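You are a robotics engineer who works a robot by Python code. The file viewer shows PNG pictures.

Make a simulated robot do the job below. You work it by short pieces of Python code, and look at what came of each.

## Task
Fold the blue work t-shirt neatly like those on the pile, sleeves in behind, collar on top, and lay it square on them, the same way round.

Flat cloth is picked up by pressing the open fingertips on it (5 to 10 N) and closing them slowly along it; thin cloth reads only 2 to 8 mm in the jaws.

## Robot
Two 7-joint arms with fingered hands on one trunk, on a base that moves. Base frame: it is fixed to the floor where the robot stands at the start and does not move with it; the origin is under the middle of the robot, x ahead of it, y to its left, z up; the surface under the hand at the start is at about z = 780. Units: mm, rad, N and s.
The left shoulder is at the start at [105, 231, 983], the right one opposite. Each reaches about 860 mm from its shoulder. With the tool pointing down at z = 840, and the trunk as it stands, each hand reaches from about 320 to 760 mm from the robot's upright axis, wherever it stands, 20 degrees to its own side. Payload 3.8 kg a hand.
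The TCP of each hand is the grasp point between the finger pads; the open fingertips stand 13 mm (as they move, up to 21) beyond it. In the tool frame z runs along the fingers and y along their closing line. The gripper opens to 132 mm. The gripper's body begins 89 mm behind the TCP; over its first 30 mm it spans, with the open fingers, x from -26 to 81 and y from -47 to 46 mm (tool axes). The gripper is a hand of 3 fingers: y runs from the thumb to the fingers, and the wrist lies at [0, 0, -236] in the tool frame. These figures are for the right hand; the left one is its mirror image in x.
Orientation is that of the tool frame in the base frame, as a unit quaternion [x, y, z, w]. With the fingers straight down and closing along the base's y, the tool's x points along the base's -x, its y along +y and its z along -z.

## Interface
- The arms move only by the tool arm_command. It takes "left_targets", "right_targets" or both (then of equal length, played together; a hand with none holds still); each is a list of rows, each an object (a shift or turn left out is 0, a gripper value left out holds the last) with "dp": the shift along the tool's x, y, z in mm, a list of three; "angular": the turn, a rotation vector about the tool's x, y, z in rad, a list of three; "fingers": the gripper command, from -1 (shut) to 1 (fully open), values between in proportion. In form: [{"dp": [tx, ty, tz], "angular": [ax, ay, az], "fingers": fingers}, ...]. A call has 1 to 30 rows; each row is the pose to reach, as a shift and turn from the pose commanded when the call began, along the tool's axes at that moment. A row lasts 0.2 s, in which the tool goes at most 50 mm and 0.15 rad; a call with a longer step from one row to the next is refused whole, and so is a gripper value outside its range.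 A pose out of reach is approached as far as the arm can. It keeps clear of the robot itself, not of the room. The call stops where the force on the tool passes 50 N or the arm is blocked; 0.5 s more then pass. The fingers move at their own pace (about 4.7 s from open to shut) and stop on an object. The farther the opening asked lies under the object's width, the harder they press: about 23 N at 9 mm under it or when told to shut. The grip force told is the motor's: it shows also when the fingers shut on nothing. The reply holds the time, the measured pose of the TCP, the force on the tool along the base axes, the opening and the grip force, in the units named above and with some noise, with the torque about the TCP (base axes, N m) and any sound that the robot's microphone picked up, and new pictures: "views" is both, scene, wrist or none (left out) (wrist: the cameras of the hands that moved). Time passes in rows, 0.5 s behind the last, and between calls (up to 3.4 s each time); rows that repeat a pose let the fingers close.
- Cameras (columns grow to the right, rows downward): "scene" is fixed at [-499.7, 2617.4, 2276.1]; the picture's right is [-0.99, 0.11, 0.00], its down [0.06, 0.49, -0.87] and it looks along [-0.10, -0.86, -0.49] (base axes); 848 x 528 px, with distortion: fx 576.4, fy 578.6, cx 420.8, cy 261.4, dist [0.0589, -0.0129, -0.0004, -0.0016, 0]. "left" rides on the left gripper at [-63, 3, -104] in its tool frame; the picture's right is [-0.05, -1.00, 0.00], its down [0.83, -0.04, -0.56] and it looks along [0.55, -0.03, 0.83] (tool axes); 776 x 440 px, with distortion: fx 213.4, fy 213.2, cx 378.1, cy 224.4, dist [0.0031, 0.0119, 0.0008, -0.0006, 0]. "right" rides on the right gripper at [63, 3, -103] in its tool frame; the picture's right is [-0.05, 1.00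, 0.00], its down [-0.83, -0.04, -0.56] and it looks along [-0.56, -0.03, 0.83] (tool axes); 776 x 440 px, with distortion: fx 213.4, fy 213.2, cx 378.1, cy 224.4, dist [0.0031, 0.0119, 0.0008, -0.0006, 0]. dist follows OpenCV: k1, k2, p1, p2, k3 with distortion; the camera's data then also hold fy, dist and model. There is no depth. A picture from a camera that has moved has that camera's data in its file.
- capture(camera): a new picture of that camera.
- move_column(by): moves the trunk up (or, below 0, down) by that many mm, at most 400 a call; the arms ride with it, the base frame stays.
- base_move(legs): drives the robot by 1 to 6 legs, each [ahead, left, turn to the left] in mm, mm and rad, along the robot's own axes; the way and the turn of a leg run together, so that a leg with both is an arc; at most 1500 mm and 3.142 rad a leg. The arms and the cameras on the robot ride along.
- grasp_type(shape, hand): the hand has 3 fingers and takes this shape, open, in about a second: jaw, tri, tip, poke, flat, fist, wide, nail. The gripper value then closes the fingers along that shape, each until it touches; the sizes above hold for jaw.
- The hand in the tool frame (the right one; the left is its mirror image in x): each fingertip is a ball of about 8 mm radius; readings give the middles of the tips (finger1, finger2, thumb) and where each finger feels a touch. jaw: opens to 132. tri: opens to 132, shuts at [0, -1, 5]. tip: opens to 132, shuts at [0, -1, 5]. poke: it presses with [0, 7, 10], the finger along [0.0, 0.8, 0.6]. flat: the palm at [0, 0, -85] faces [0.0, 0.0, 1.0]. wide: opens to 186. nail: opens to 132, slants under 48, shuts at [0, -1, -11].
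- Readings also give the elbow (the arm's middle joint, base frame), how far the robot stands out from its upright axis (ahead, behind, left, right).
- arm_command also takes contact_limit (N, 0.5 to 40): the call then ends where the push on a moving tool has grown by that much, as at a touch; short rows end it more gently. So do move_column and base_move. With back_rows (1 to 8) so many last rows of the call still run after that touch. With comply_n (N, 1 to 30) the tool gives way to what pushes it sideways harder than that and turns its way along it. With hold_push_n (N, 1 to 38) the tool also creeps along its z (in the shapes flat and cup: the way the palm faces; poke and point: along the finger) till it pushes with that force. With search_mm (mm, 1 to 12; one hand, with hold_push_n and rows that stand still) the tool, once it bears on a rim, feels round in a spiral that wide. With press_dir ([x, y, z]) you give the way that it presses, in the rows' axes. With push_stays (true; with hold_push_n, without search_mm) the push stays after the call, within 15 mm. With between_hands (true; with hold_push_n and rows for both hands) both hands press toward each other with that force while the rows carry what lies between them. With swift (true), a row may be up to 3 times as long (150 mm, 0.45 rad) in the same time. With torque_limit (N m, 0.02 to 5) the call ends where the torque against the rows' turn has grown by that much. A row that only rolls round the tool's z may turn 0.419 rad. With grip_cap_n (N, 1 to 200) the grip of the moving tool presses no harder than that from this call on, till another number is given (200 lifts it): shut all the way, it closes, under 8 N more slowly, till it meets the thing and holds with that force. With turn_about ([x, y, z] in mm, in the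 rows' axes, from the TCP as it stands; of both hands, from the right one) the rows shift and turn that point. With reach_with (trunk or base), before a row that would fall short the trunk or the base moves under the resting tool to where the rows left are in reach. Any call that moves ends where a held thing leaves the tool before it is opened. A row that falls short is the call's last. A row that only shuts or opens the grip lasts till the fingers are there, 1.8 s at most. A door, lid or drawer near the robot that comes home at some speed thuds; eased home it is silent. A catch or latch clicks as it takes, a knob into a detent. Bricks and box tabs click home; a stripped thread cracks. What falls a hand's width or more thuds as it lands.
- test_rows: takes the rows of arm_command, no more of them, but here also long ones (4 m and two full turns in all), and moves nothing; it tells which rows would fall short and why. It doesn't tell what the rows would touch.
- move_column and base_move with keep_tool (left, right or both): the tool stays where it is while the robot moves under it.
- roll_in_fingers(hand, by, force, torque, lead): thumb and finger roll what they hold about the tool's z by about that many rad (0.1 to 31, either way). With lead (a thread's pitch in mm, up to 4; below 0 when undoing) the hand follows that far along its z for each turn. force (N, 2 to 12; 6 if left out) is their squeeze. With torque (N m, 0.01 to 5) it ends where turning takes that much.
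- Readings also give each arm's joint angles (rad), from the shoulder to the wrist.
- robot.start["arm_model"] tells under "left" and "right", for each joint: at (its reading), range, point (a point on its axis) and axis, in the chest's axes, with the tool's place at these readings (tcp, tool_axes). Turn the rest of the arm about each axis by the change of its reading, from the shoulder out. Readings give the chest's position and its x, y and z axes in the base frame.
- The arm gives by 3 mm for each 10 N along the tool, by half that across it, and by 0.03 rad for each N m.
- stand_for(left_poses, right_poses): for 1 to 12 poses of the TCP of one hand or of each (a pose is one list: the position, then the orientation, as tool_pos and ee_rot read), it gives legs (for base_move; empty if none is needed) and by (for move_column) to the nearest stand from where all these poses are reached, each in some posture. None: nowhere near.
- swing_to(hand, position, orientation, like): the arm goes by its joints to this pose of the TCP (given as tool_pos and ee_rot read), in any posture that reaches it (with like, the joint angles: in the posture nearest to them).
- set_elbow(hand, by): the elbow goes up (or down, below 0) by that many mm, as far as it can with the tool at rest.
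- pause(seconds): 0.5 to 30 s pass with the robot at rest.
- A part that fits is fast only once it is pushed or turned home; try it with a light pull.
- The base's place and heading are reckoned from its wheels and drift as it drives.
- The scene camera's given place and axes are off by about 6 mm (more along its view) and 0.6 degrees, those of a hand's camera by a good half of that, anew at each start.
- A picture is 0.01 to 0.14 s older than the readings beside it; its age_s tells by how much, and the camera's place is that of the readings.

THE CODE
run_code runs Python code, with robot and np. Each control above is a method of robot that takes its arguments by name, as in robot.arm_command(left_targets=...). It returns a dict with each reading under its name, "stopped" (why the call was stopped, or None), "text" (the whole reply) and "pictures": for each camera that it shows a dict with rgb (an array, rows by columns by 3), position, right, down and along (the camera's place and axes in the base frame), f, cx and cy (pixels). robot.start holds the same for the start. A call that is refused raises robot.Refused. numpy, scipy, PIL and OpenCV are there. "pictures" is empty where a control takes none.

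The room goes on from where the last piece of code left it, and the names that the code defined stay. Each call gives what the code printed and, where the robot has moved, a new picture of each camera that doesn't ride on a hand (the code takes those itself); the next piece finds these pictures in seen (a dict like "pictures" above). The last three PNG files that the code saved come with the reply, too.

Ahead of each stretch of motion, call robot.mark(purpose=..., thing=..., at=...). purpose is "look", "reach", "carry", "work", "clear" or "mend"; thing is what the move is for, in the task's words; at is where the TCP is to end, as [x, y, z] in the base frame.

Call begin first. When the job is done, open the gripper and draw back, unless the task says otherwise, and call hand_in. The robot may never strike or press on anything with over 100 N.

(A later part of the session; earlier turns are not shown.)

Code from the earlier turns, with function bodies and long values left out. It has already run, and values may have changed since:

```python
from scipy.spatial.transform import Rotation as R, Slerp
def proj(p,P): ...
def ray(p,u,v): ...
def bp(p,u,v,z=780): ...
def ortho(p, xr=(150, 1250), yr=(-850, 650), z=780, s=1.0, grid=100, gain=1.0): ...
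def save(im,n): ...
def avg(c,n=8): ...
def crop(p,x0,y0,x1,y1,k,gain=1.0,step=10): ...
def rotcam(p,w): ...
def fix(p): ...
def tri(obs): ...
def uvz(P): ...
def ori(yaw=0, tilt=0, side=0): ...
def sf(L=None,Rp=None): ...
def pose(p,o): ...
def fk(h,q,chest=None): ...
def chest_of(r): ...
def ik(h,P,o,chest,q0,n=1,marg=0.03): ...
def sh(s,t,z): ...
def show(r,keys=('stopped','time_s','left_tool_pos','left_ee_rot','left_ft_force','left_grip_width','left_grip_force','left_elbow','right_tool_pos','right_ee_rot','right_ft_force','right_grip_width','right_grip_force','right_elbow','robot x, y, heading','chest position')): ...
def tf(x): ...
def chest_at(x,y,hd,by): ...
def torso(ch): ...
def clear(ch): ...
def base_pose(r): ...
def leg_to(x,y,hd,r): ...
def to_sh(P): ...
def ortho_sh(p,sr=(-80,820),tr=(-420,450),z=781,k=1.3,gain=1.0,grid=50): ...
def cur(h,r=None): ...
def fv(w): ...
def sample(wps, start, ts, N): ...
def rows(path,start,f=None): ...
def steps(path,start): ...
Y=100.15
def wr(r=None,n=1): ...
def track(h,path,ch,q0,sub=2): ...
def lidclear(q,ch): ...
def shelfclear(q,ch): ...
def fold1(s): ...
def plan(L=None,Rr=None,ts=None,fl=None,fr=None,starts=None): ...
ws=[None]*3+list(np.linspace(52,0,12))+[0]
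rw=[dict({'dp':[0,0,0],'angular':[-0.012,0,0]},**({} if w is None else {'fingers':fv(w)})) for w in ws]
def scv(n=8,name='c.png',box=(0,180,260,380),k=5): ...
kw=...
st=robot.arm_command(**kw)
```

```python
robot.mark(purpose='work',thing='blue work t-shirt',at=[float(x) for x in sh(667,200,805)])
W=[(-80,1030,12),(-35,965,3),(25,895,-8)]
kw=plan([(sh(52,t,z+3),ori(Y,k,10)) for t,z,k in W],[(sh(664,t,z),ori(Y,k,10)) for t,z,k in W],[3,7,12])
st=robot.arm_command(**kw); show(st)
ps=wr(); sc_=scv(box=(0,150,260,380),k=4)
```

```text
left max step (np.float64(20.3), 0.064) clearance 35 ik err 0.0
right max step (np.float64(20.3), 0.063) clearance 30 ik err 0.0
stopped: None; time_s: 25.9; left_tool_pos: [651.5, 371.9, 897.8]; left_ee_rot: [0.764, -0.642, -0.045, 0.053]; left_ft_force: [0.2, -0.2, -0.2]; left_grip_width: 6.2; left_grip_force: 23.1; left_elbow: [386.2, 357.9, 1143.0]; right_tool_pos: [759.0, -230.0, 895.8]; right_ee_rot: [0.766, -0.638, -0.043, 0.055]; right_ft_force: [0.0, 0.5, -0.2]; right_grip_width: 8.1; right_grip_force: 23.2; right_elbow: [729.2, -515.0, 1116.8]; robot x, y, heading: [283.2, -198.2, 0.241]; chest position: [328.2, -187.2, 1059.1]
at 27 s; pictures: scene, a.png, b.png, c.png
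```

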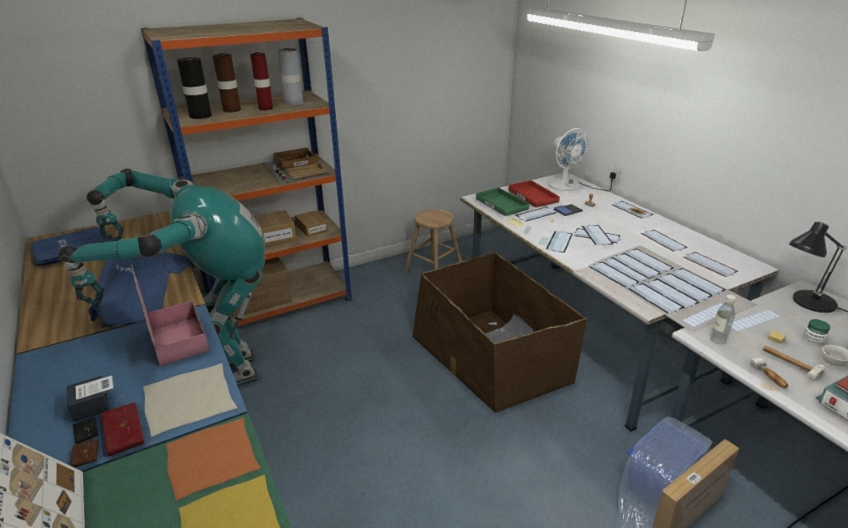

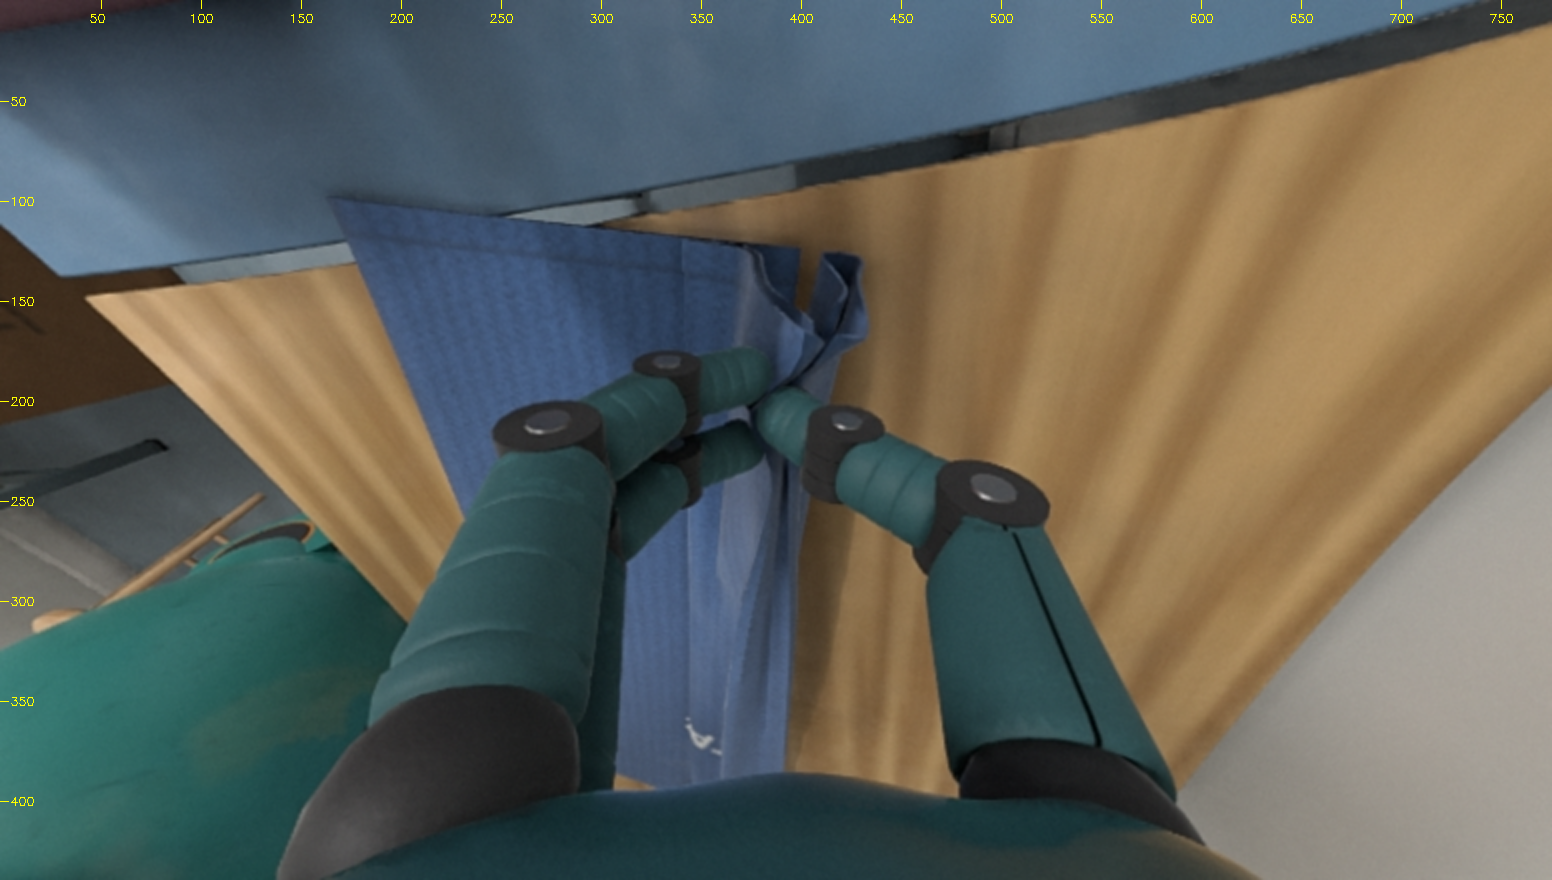

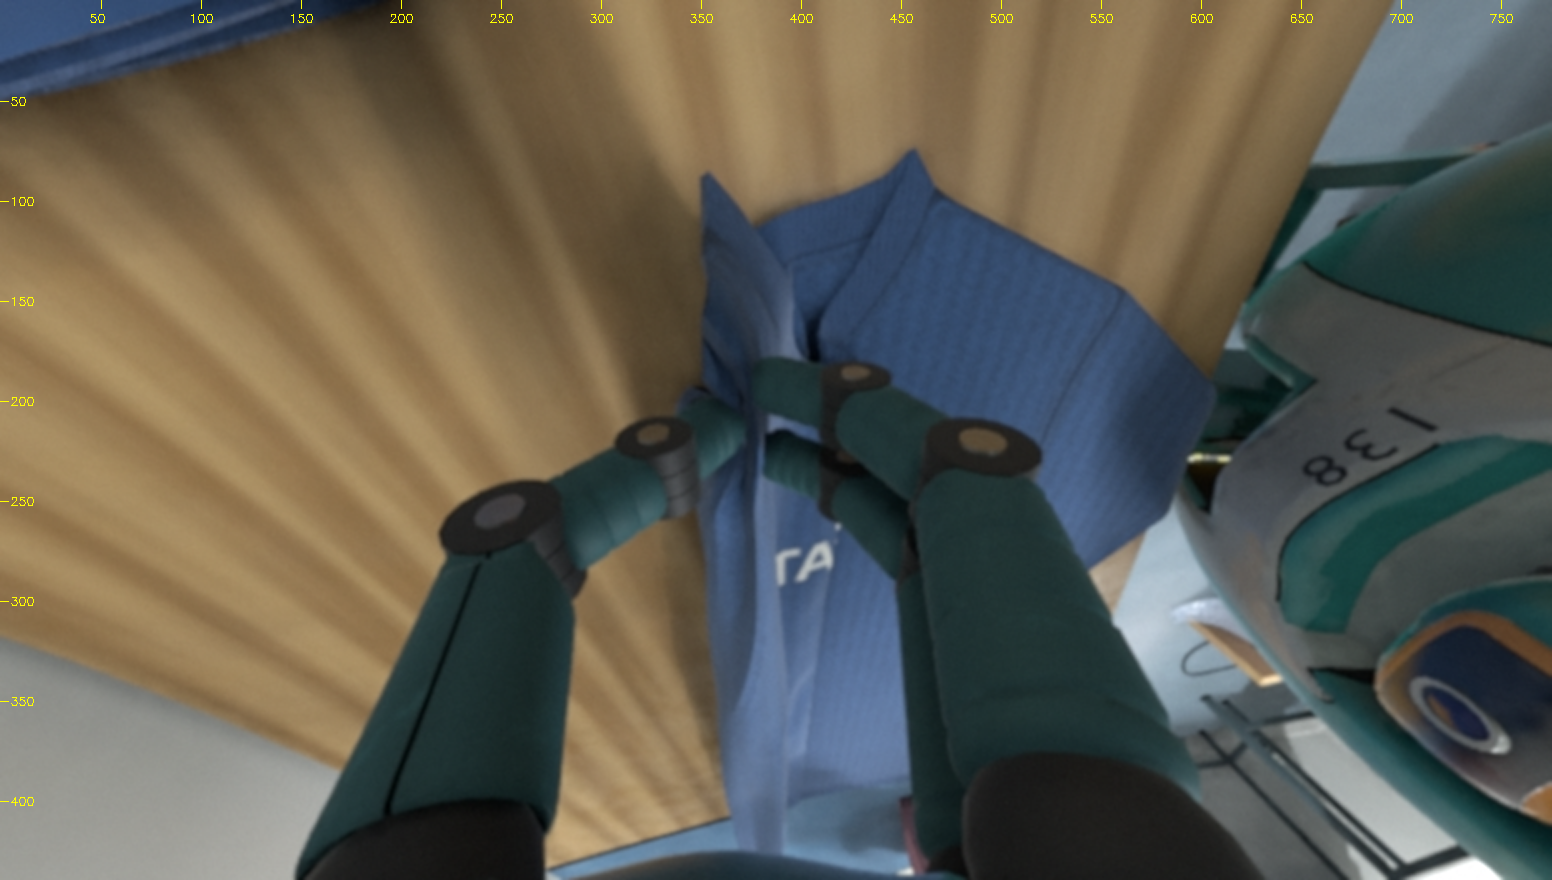

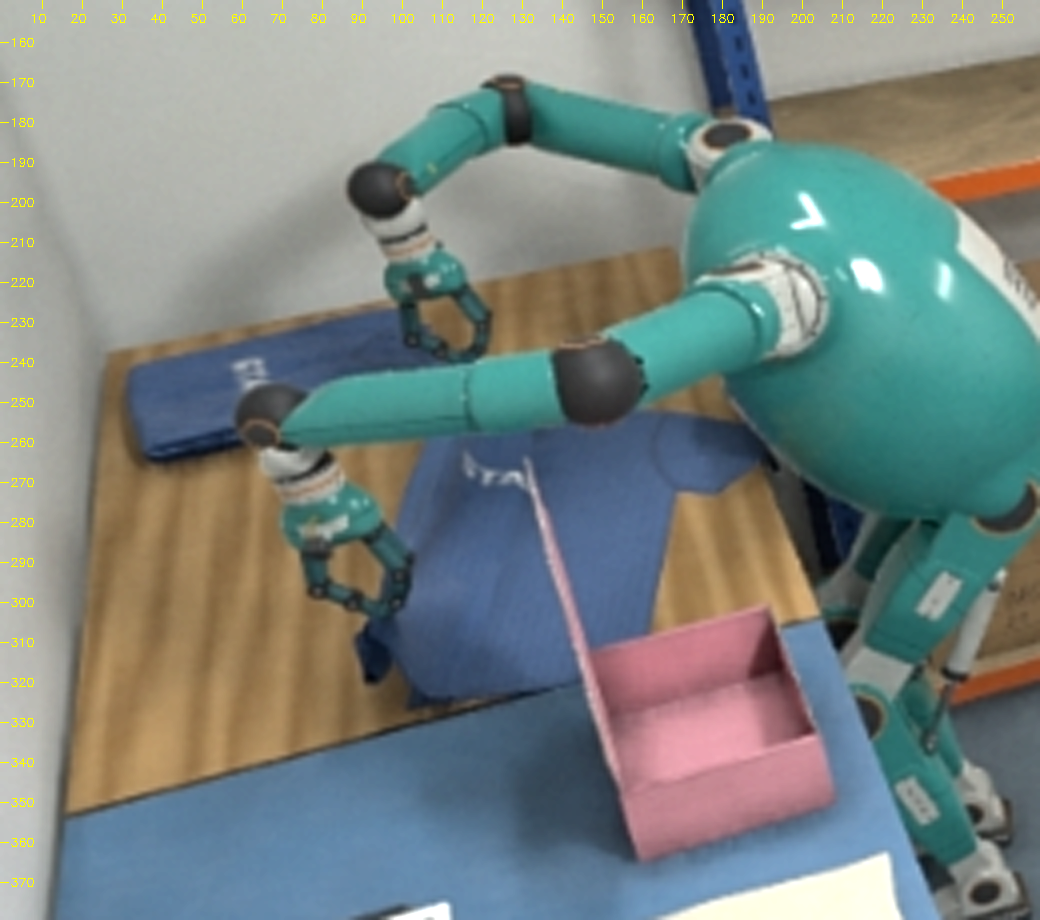

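```python
W=[(55,868,-12),(130,838,-10),(185,815,-3),(215,803,2)]
kw=plan([(sh(55,t,z+3),ori(Y,k,10)) for t,z,k in W],[(sh(667,t,z),ori(Y,k,10)) for t,z,k in W],[3,8,12,15])
print(robot.test_rows(**kw)['text'])
```

```text
left max step (np.float64(16.9), 0.037) clearance 37 ik err 0.1
right max step (np.float64(16.9), 0.037) clearance 40 ik err 0.2
every row is in reach
left fingertips at the last pose, as now bent (base frame): [[830.0, 414.0, 803.0], [834.0, 390.0, 803.0], [845.0, 404.0, 806.0]]
right fingertips at the last pose, as now bent (base frame): [[941.0, -214.0, 799.0], [936.0, -190.0, 799.0], [956.0, -199.0, 801.0]]
at 27 s; pictures: scene
```

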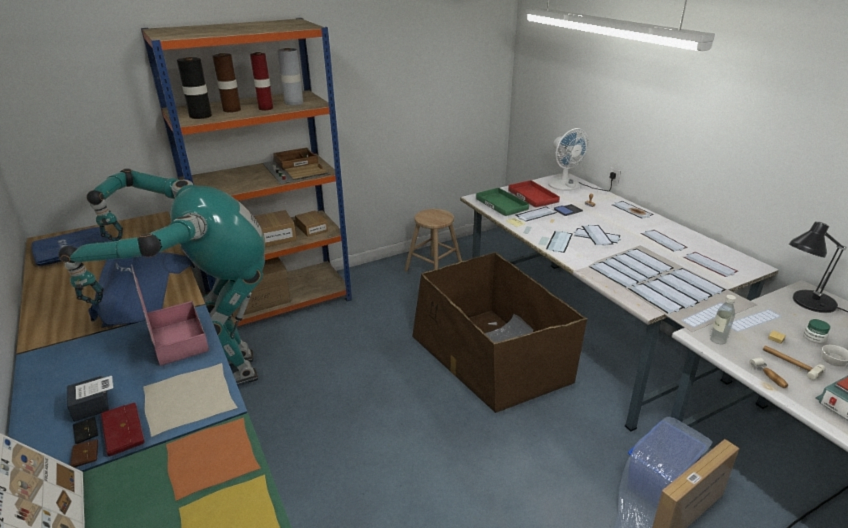

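```python
st=robot.arm_command(**kw); show(st)
ps=wr(); sc_=scv(box=(0,180,260,380),k=5)
```

```text
stopped: None; time_s: 30.0; left_tool_pos: [838.1, 403.0, 806.6]; left_ee_rot: [0.766, -0.643, 0.012, -0.014]; left_ft_force: [-0.1, -0.5, 0.3]; left_grip_width: 6.2; left_grip_force: 23.0; left_elbow: [570.2, 255.0, 1059.1]; right_tool_pos: [946.4, -200.5, 803.7]; right_ee_rot: [0.766, -0.643, 0.011, -0.013]; right_ft_force: [-0.6, 0.1, 0.1]; right_grip_width: 7.7; right_grip_force: 23.0; right_elbow: [752.1, -435.1, 1062.1]; robot x, y, heading: [283.1, -198.3, 0.241]; chest position: [328.0, -187.2, 1059.1]
at 30 s; pictures: scene, a.png, b.png, c.png
```

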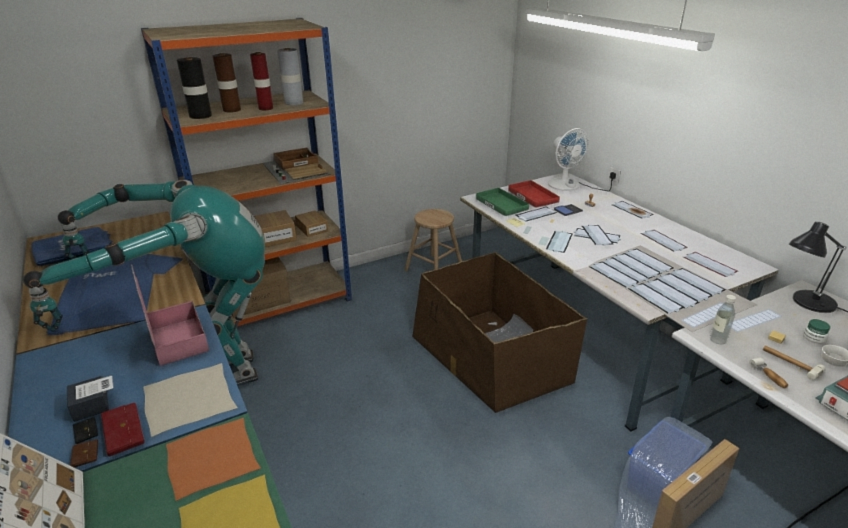

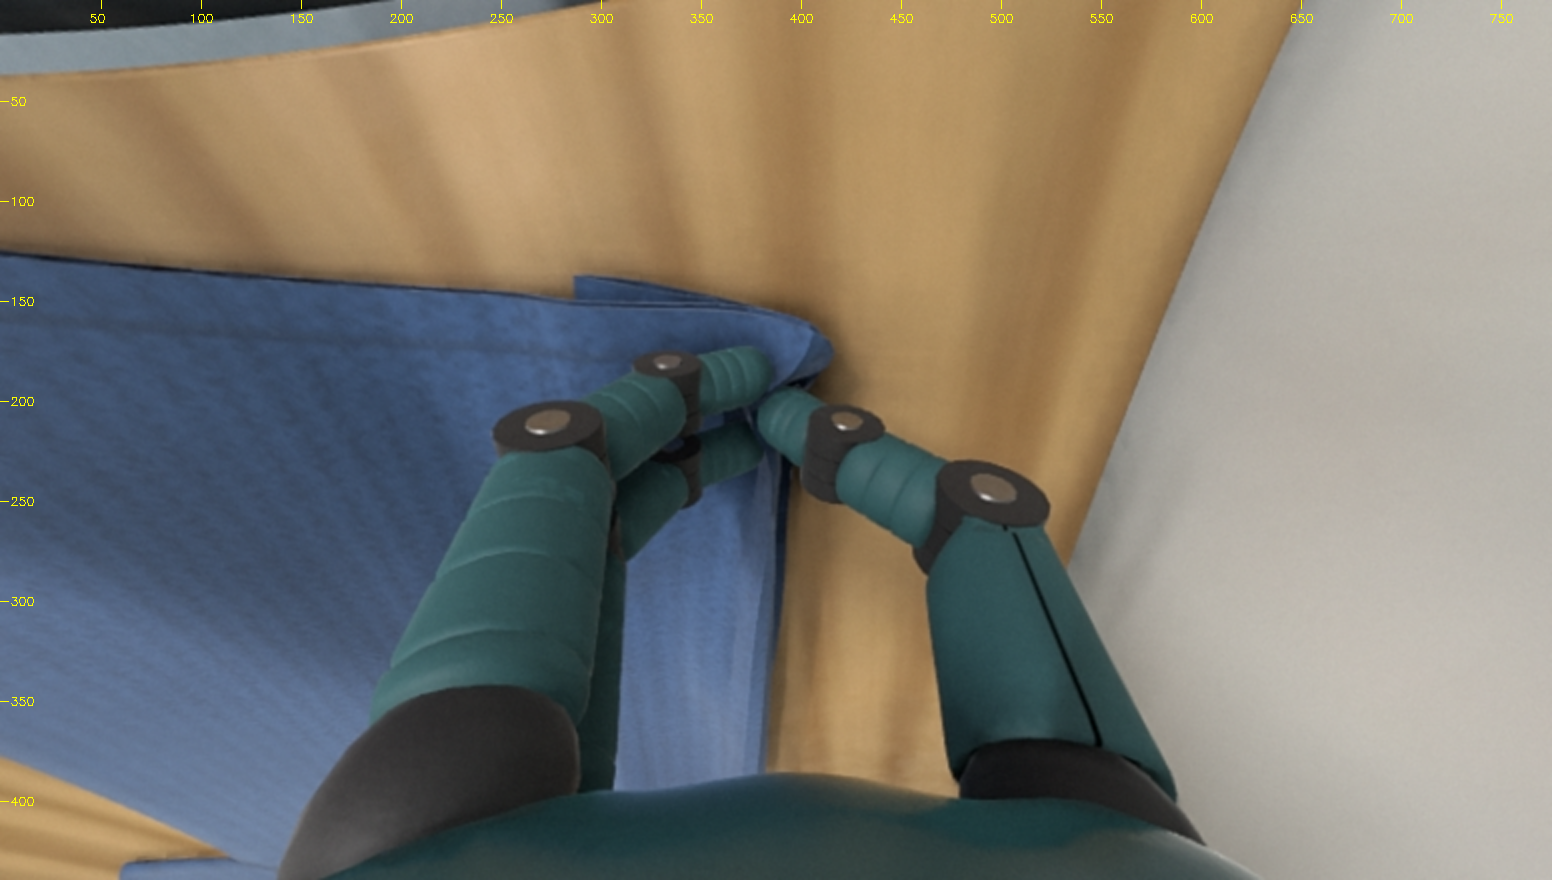

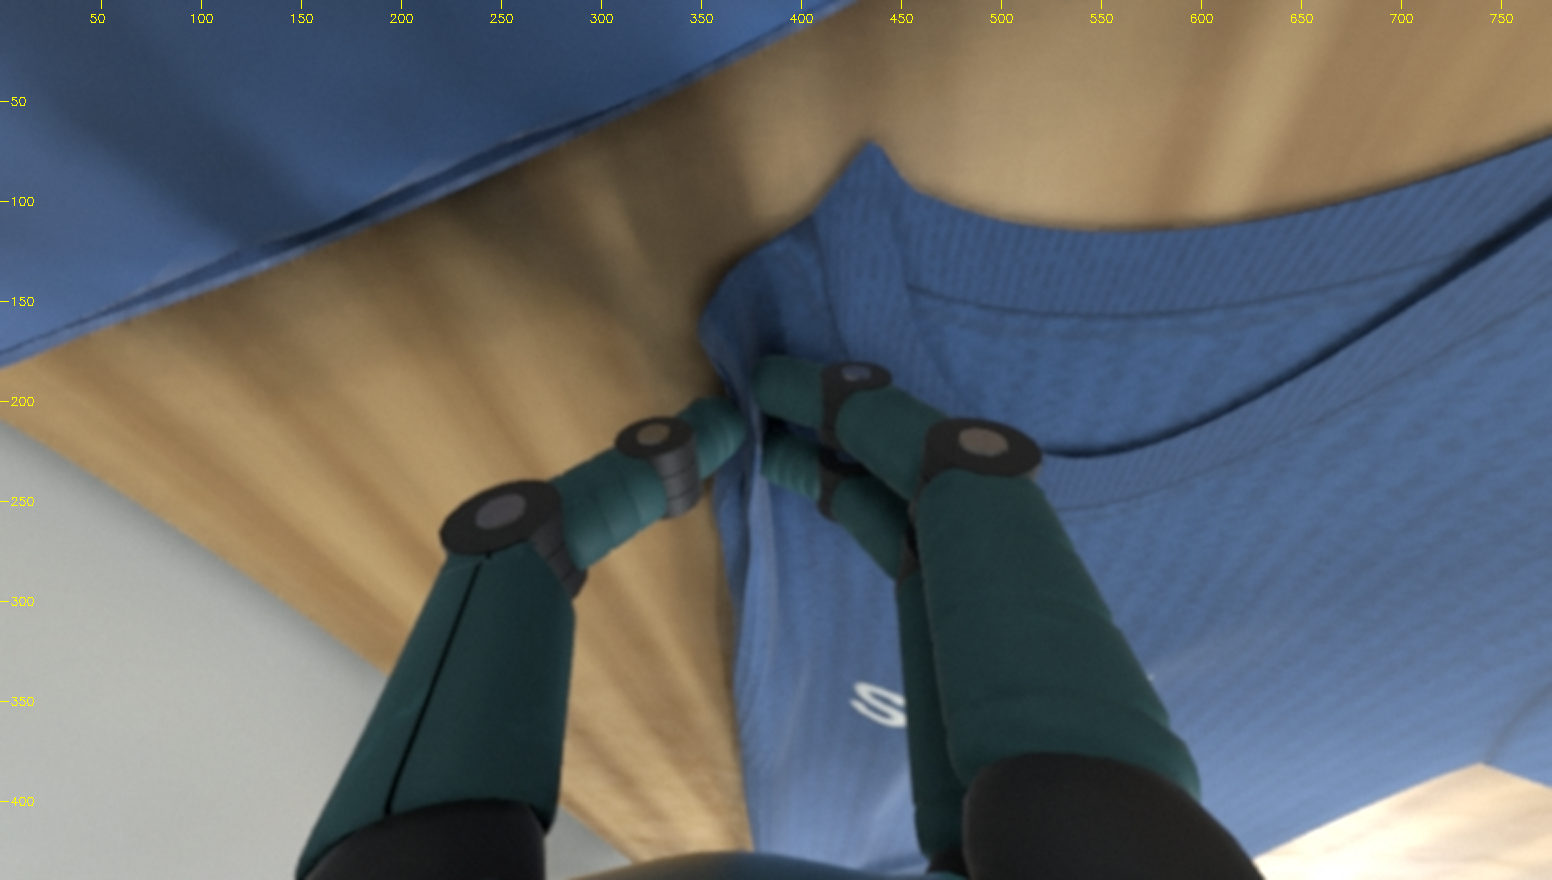

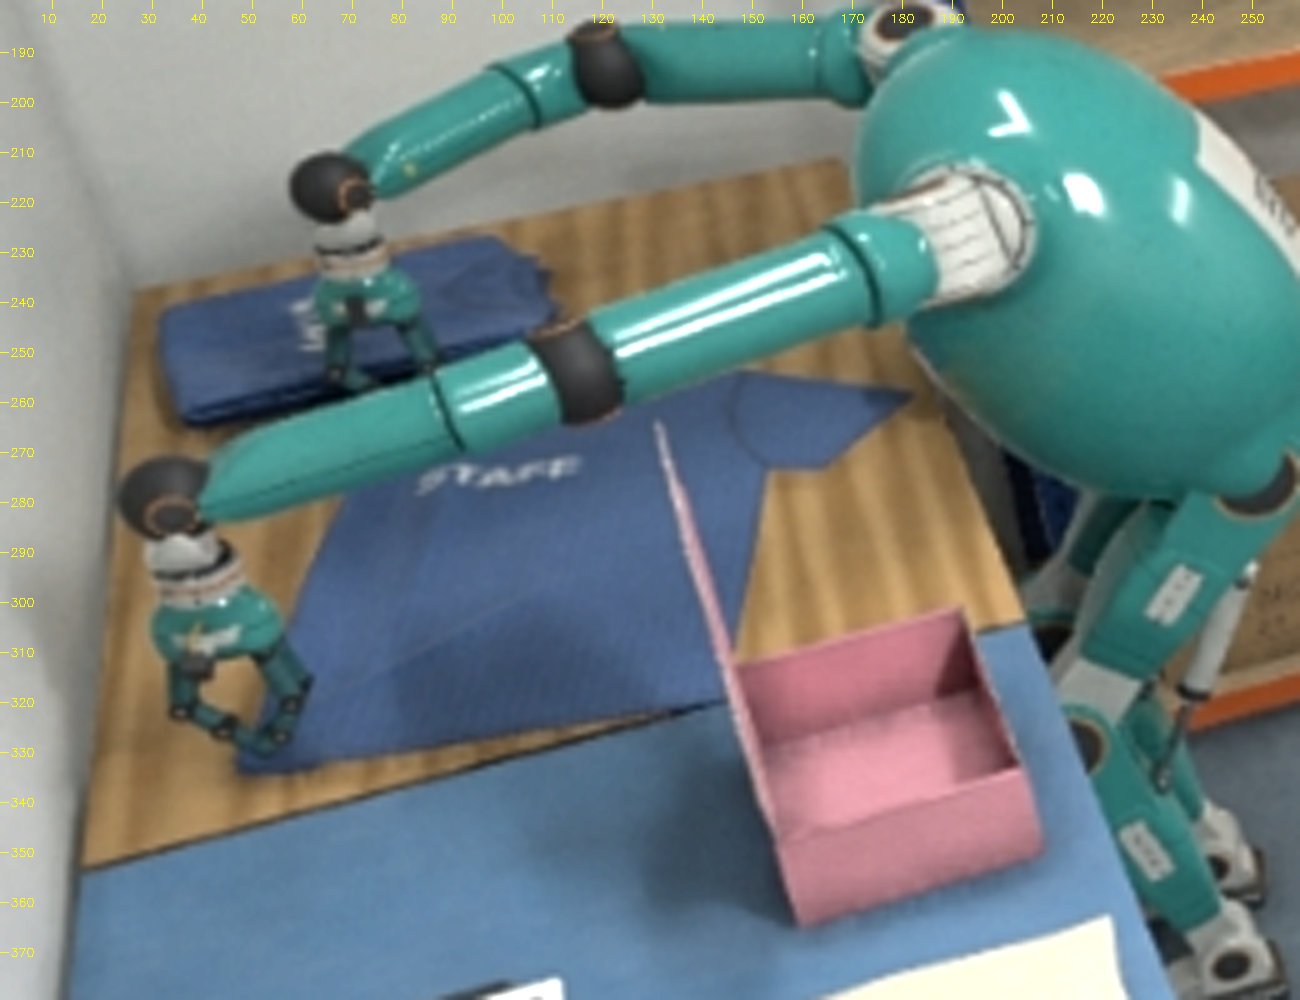

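```python
robot.mark(purpose='clear',thing='blue work t-shirt',at=[float(x) for x in sh(667,110,930)])
W=[(216,806,3),(218,815,4),(215,850,6),(110,930,4)]
f=[fv(w) for w in [14,20,26,32,38,44,50,56,56,56,56,56]]
kw=plan([(sh(55+(15 if z>900 else 0),t,z+3),ori(Y,k,10)) for t,z,k in W],[(sh(667,t,z),ori(Y,k,10)) for t,z,k in W],[3,5,7,12],f,f)
st=robot.arm_command(**kw); show(st)
ps=[avg(c,4) for c in('left','right')]; save(ortho_sh(ps[0],z=785),'a.png'); save(ortho_sh(ps[1],z=785),'b.png'); sc_=scv(box=(0,180,260,380),k=5)
```

```text
left max step (np.float64(36.5), 0.02) clearance 51 ik err 0.1
right max step (np.float64(36.2), 0.02) clearance 42 ik err 0.0
stopped: None; time_s: 33.4; left_tool_pos: [740.1, 369.1, 932.6]; left_ee_rot: [0.768, -0.64, 0.022, -0.027]; left_ft_force: [0.3, -0.3, 0.0]; left_grip_width: 54.9; left_grip_force: 0.0; left_elbow: [425.0, 345.1, 1150.9]; right_tool_pos: [843.6, -218.5, 929.2]; right_ee_rot: [0.765, -0.642, 0.024, -0.03]; right_ft_force: [0.1, -0.1, 0.0]; right_grip_width: 54.3; right_grip_force: 0.1; right_elbow: [730.0, -504.0, 1135.0]; robot x, y, heading: [283.2, -198.2, 0.241]; chest position: [328.2, -187.2, 1062.4]
at 33 s; pictures: scene, a.png, b.png, c.png
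```

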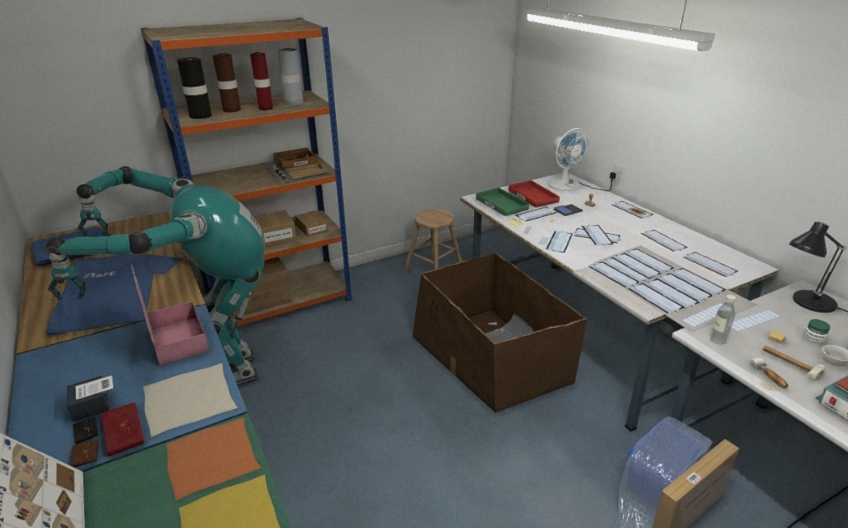

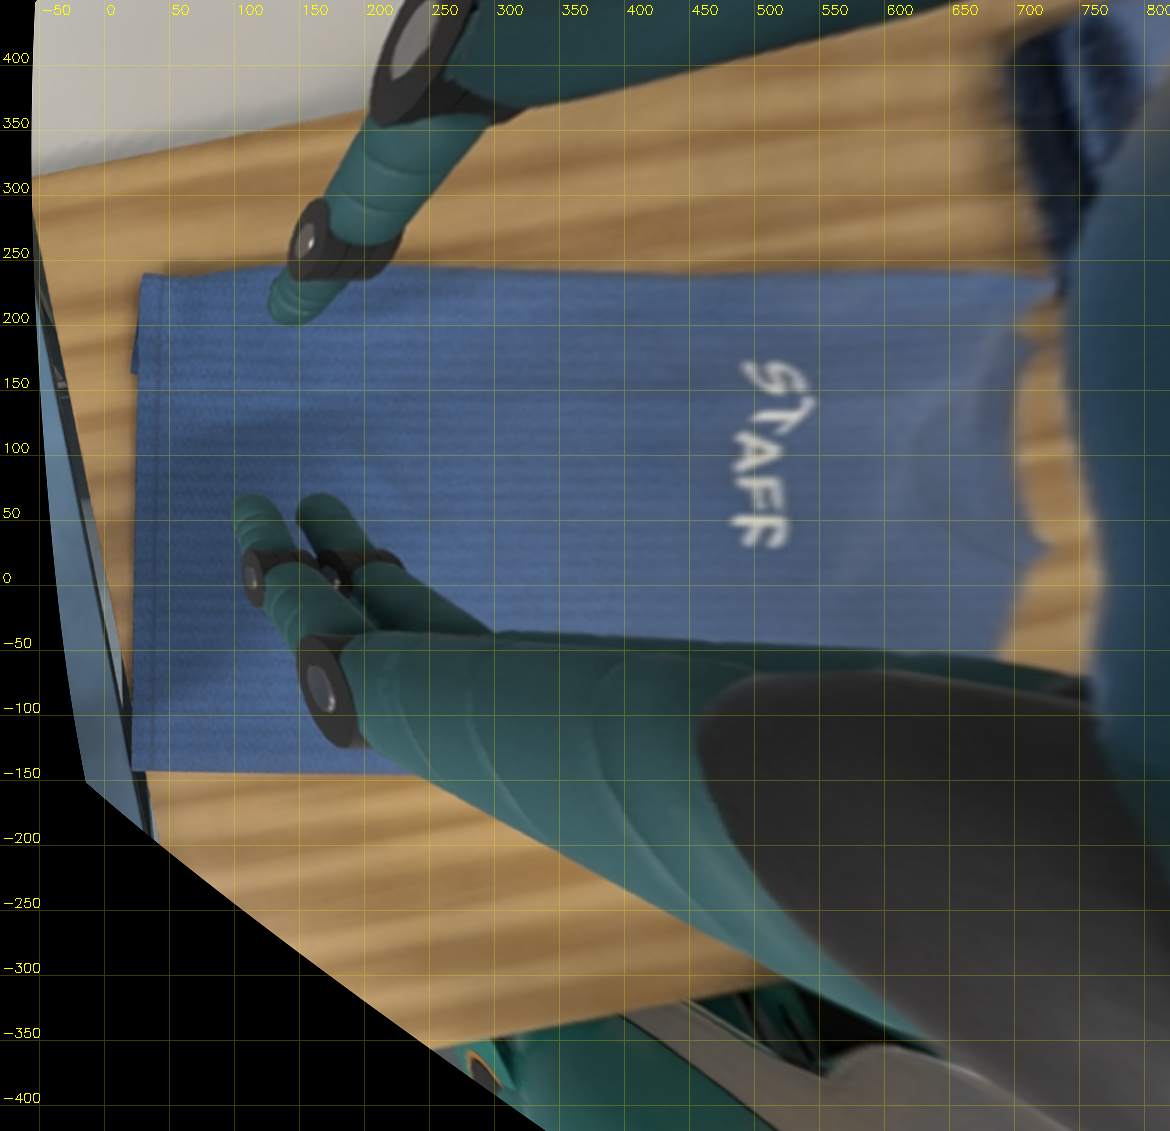

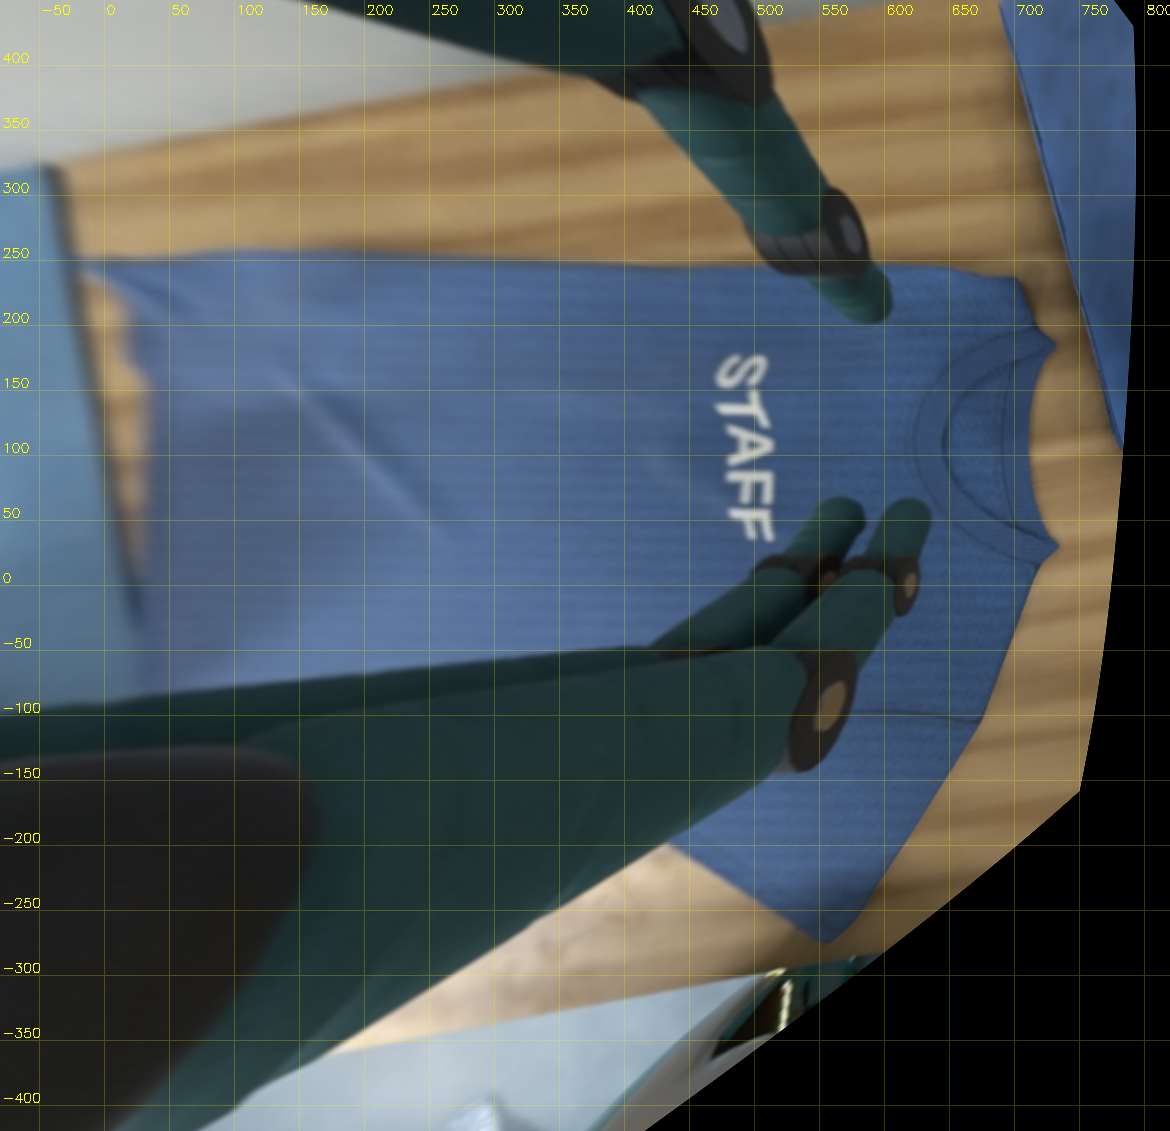

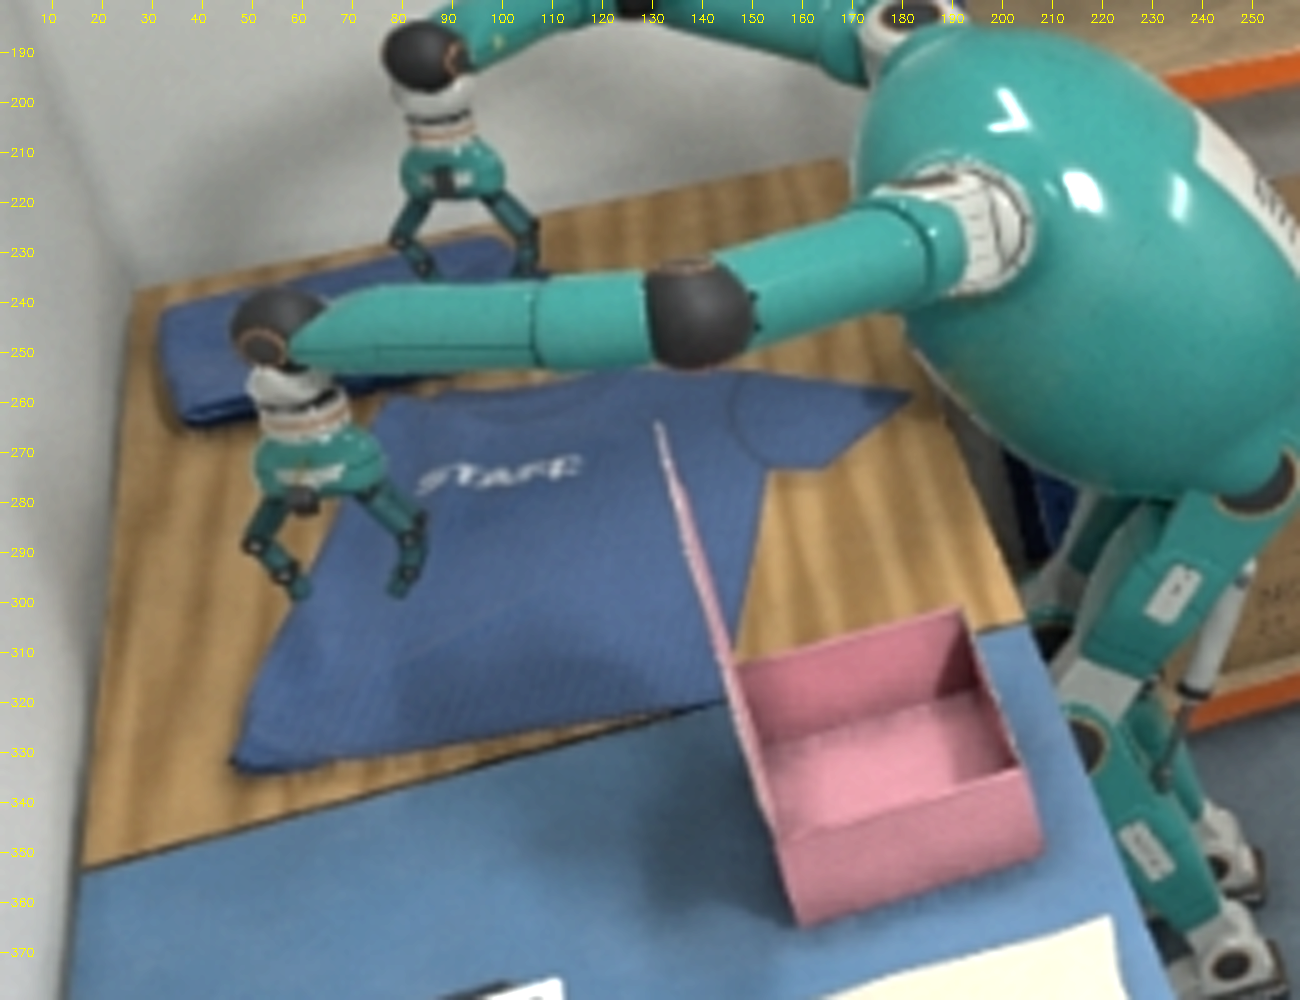

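```python
ch=chest_of(st)
def fold2(s,ds): return [(sh(s,-38,860),ori(Y)),(sh(s,-38,795),ori(Y)),(sh(s,70,915),ori(Y,8,10)),(sh(s,205,1035),ori(Y,15,10)),(sh(s+ds/3,95,893),ori(Y,18,10)),(sh(s+ds,-70,806),ori(Y,18,10))]
for h,s in (('left',54),('right',662)):
    pth=sample(fold2(s,15),cur(h),[5,8,12,17,23,30],30); tr=track(h,pth,ch,st[h+'_joint angles'])
    print(h,[(lidclear if h=='left' else shelfclear)(t[0],ch) for t in tr],round(max(t[1] for t in tr),1)); print(tr[7][0].round(2),tr[-1][0].round(2))
```

```text
left [43, 38, 35, 32, 29, 27, 26, 25, 25, 25, 30, 37, 46, 59, 82, 109, 121, 106, 80, 58, 45, 36, 31, 29, 29, 31, 36, 42, 50, 56] 0.1
[ 1.87  1.88 -1.7   1.89 -1.41  1.18  0.31] [ 1.78  2.17 -1.7   2.24 -1.64  0.81  0.45]
right [38, 35, 34, 33, 33, 34, 34, 34, 34, 35, 36, 37, 40, 43, 47, 50, 51, 50, 47, 43, 40, 37, 35, 33, 32, 31, 31, 31, 29, 33] 35.3
[ 1.85  1.16 -1.38  2.27 -1.63  1.42  1.59] [ 1.58  1.06 -1.09  2.47 -1.95  1.74  1.78]
at 33 s; pictures: none, as the robot has not moved
```

```python
def fold2(s,ds,k): return [(sh(s,-38,860),ori(Y)),(sh(s,-38,795),ori(Y)),(sh(s,70,915),ori(Y,8,10)),(sh(s,205,1035),ori(Y,15,10)),(sh(s+ds/3,95,893),ori(Y,18,10)),(sh(s+ds,-70,806),ori(Y,k,10))]
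for k in (0,5,10):
    h,s='right',662
    pth=sample(fold2(s,15,k),cur(h),[5,8,12,17,23,30],30); tr=track(h,pth,ch,st[h+'_joint angles']); print(k,round(max(t[1] for t in tr),1),tr[-1][0].round(2))
robot.mark(purpose='reach',thing='blue work t-shirt',at=[float(x) for x in sh(662,-38,795)])
lev=R.from_rotvec([-0.012,0,0])
kw=plan([(sh(58,-20,860),ori(Y)),(sh(55,-38,803),ori(Y)*lev)],[(sh(662,-20,857),ori(Y)),(sh(662,-38,799),ori(Y)*lev)],[5,9])
st=robot.arm_command(**kw); show(st); ps=wr()
```

```text
0 0.0 [ 1.86  1.23 -1.37  2.4  -1.61  1.42  1.66]
5 0.0 [ 1.86  1.23 -1.38  2.47 -1.72  1.43  1.75]
10 10.4 [ 1.41  1.05 -0.87  2.48 -1.86  1.83  1.7 ]
left max step (np.float64(40.1), 0.019) clearance 26 ik err 0.0
right max step (np.float64(39.4), 0.021) clearance 34 ik err 0.0
stopped: None; time_s: 35.7; left_tool_pos: [588.7, 358.2, 803.9]; left_ee_rot: [0.767, -0.641, -0.004, 0.002]; left_ft_force: [0.1, 0.0, 0.2]; left_grip_width: 54.9; left_grip_force: 0.0; left_elbow: [309.0, 367.1, 1138.9]; right_tool_pos: [696.1, -240.4, 799.2]; right_ee_rot: [0.767, -0.641, -0.003, 0.008]; right_ft_force: [0.0, -0.1, 0.1]; right_grip_width: 54.3; right_grip_force: 0.0; right_elbow: [726.0, -532.9, 1080.1]; robot x, y, heading: [283.1, -198.3, 0.241]; chest position: [328.0, -187.2, 1059.6]
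at 36 s; pictures: scene, a.png, b.png
```

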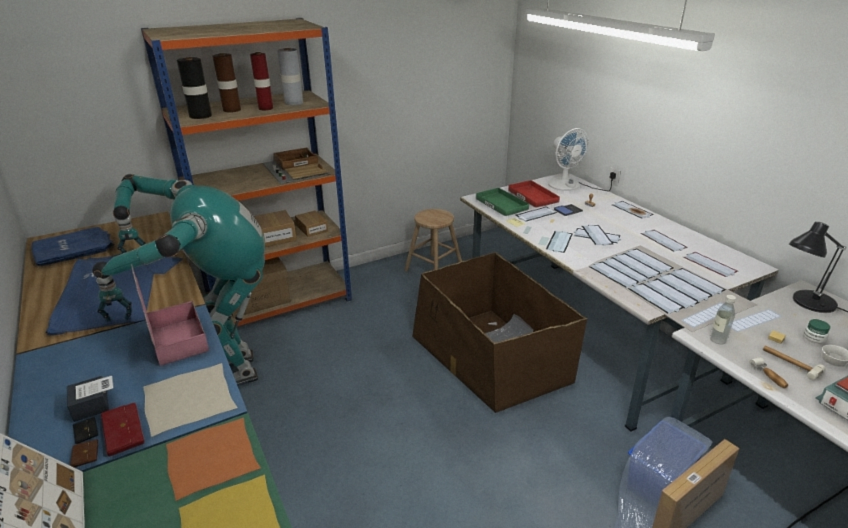

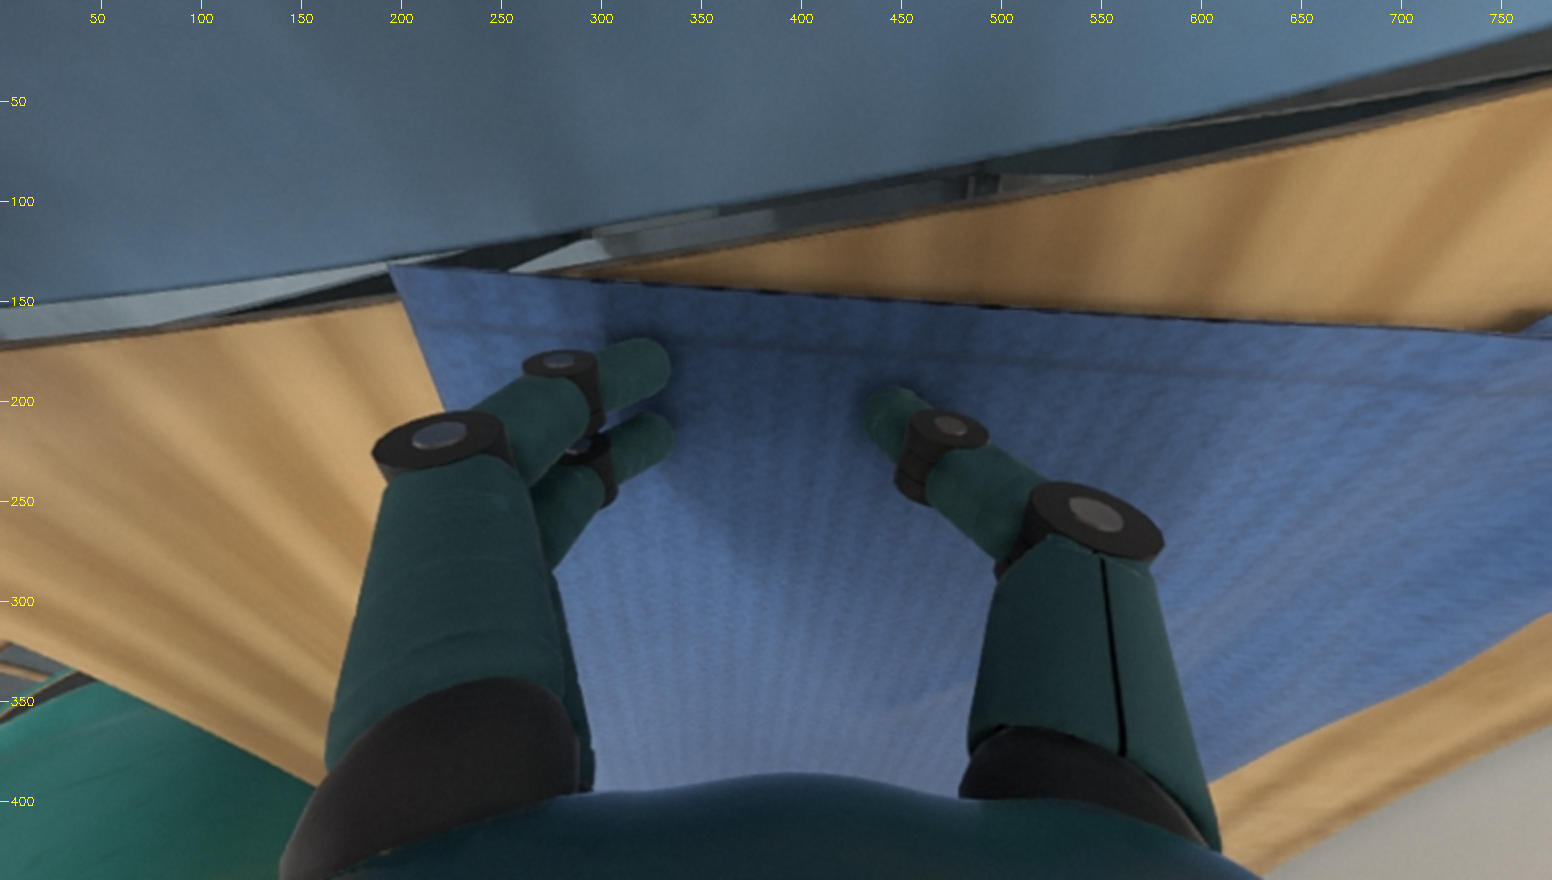

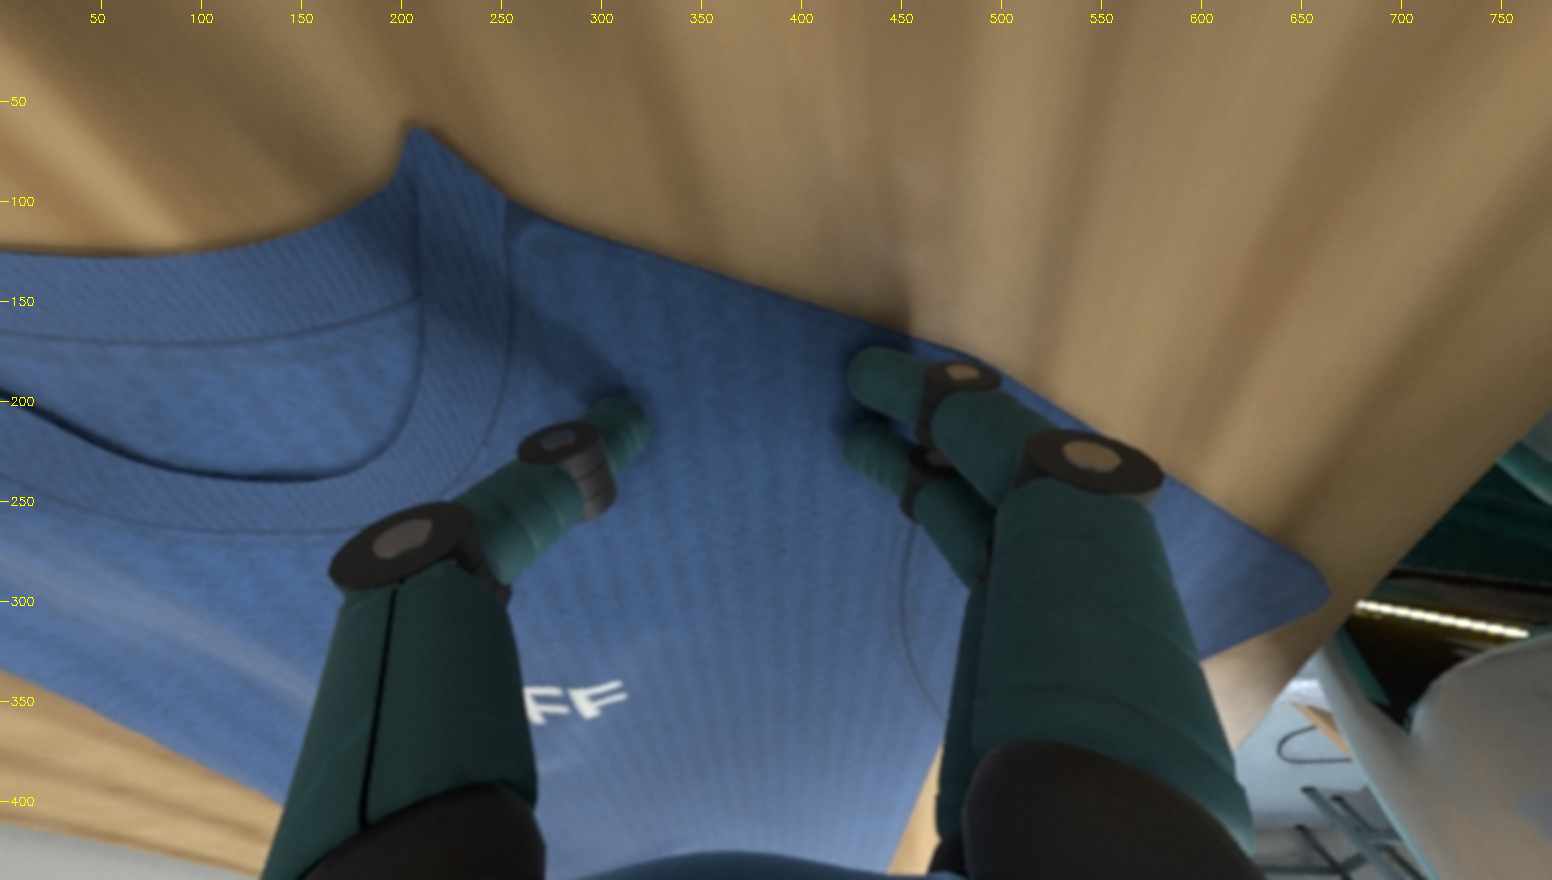

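```python
robot.mark(purpose='work',thing='blue work t-shirt',at=[float(x) for x in sh(662,-38,793)])
ws=[None]*5+list(np.linspace(50,0,12))+[0]
rw=[dict({'dp':[0,0,0]},**({} if w is None else {'fingers':fv(w)})) for w in ws]
st=robot.arm_command(left_targets=rw,right_targets=rw,hold_push_n=7); show(st); print(st['left_moment'],st['right_moment'])
ps=wr(); sc_=scv()
```

```text
stopped: None; time_s: 42.7; left_tool_pos: [589.3, 357.7, 794.1]; left_ee_rot: [0.767, -0.642, -0.002, 0.004]; left_ft_force: [-0.4, -1.3, 6.9]; left_grip_width: 11.4; left_grip_force: 23.2; left_elbow: [313.0, 367.0, 1137.0]; right_tool_pos: [696.0, -239.5, 792.3]; right_ee_rot: [0.767, -0.642, -0.004, 0.006]; right_ft_force: [-0.5, 0.1, 7.1]; right_grip_width: 10.4; right_grip_force: 23.1; right_elbow: [726.9, -531.9, 1075.0]; robot x, y, heading: [283.1, -198.3, 0.241]; chest position: [327.7, -187.7, 1059.5]
[-0.04, 0.03, 0.0] [0.07, 0.05, -0.01]
at 43 s; pictures: scene, a.png, b.png, c.png
```

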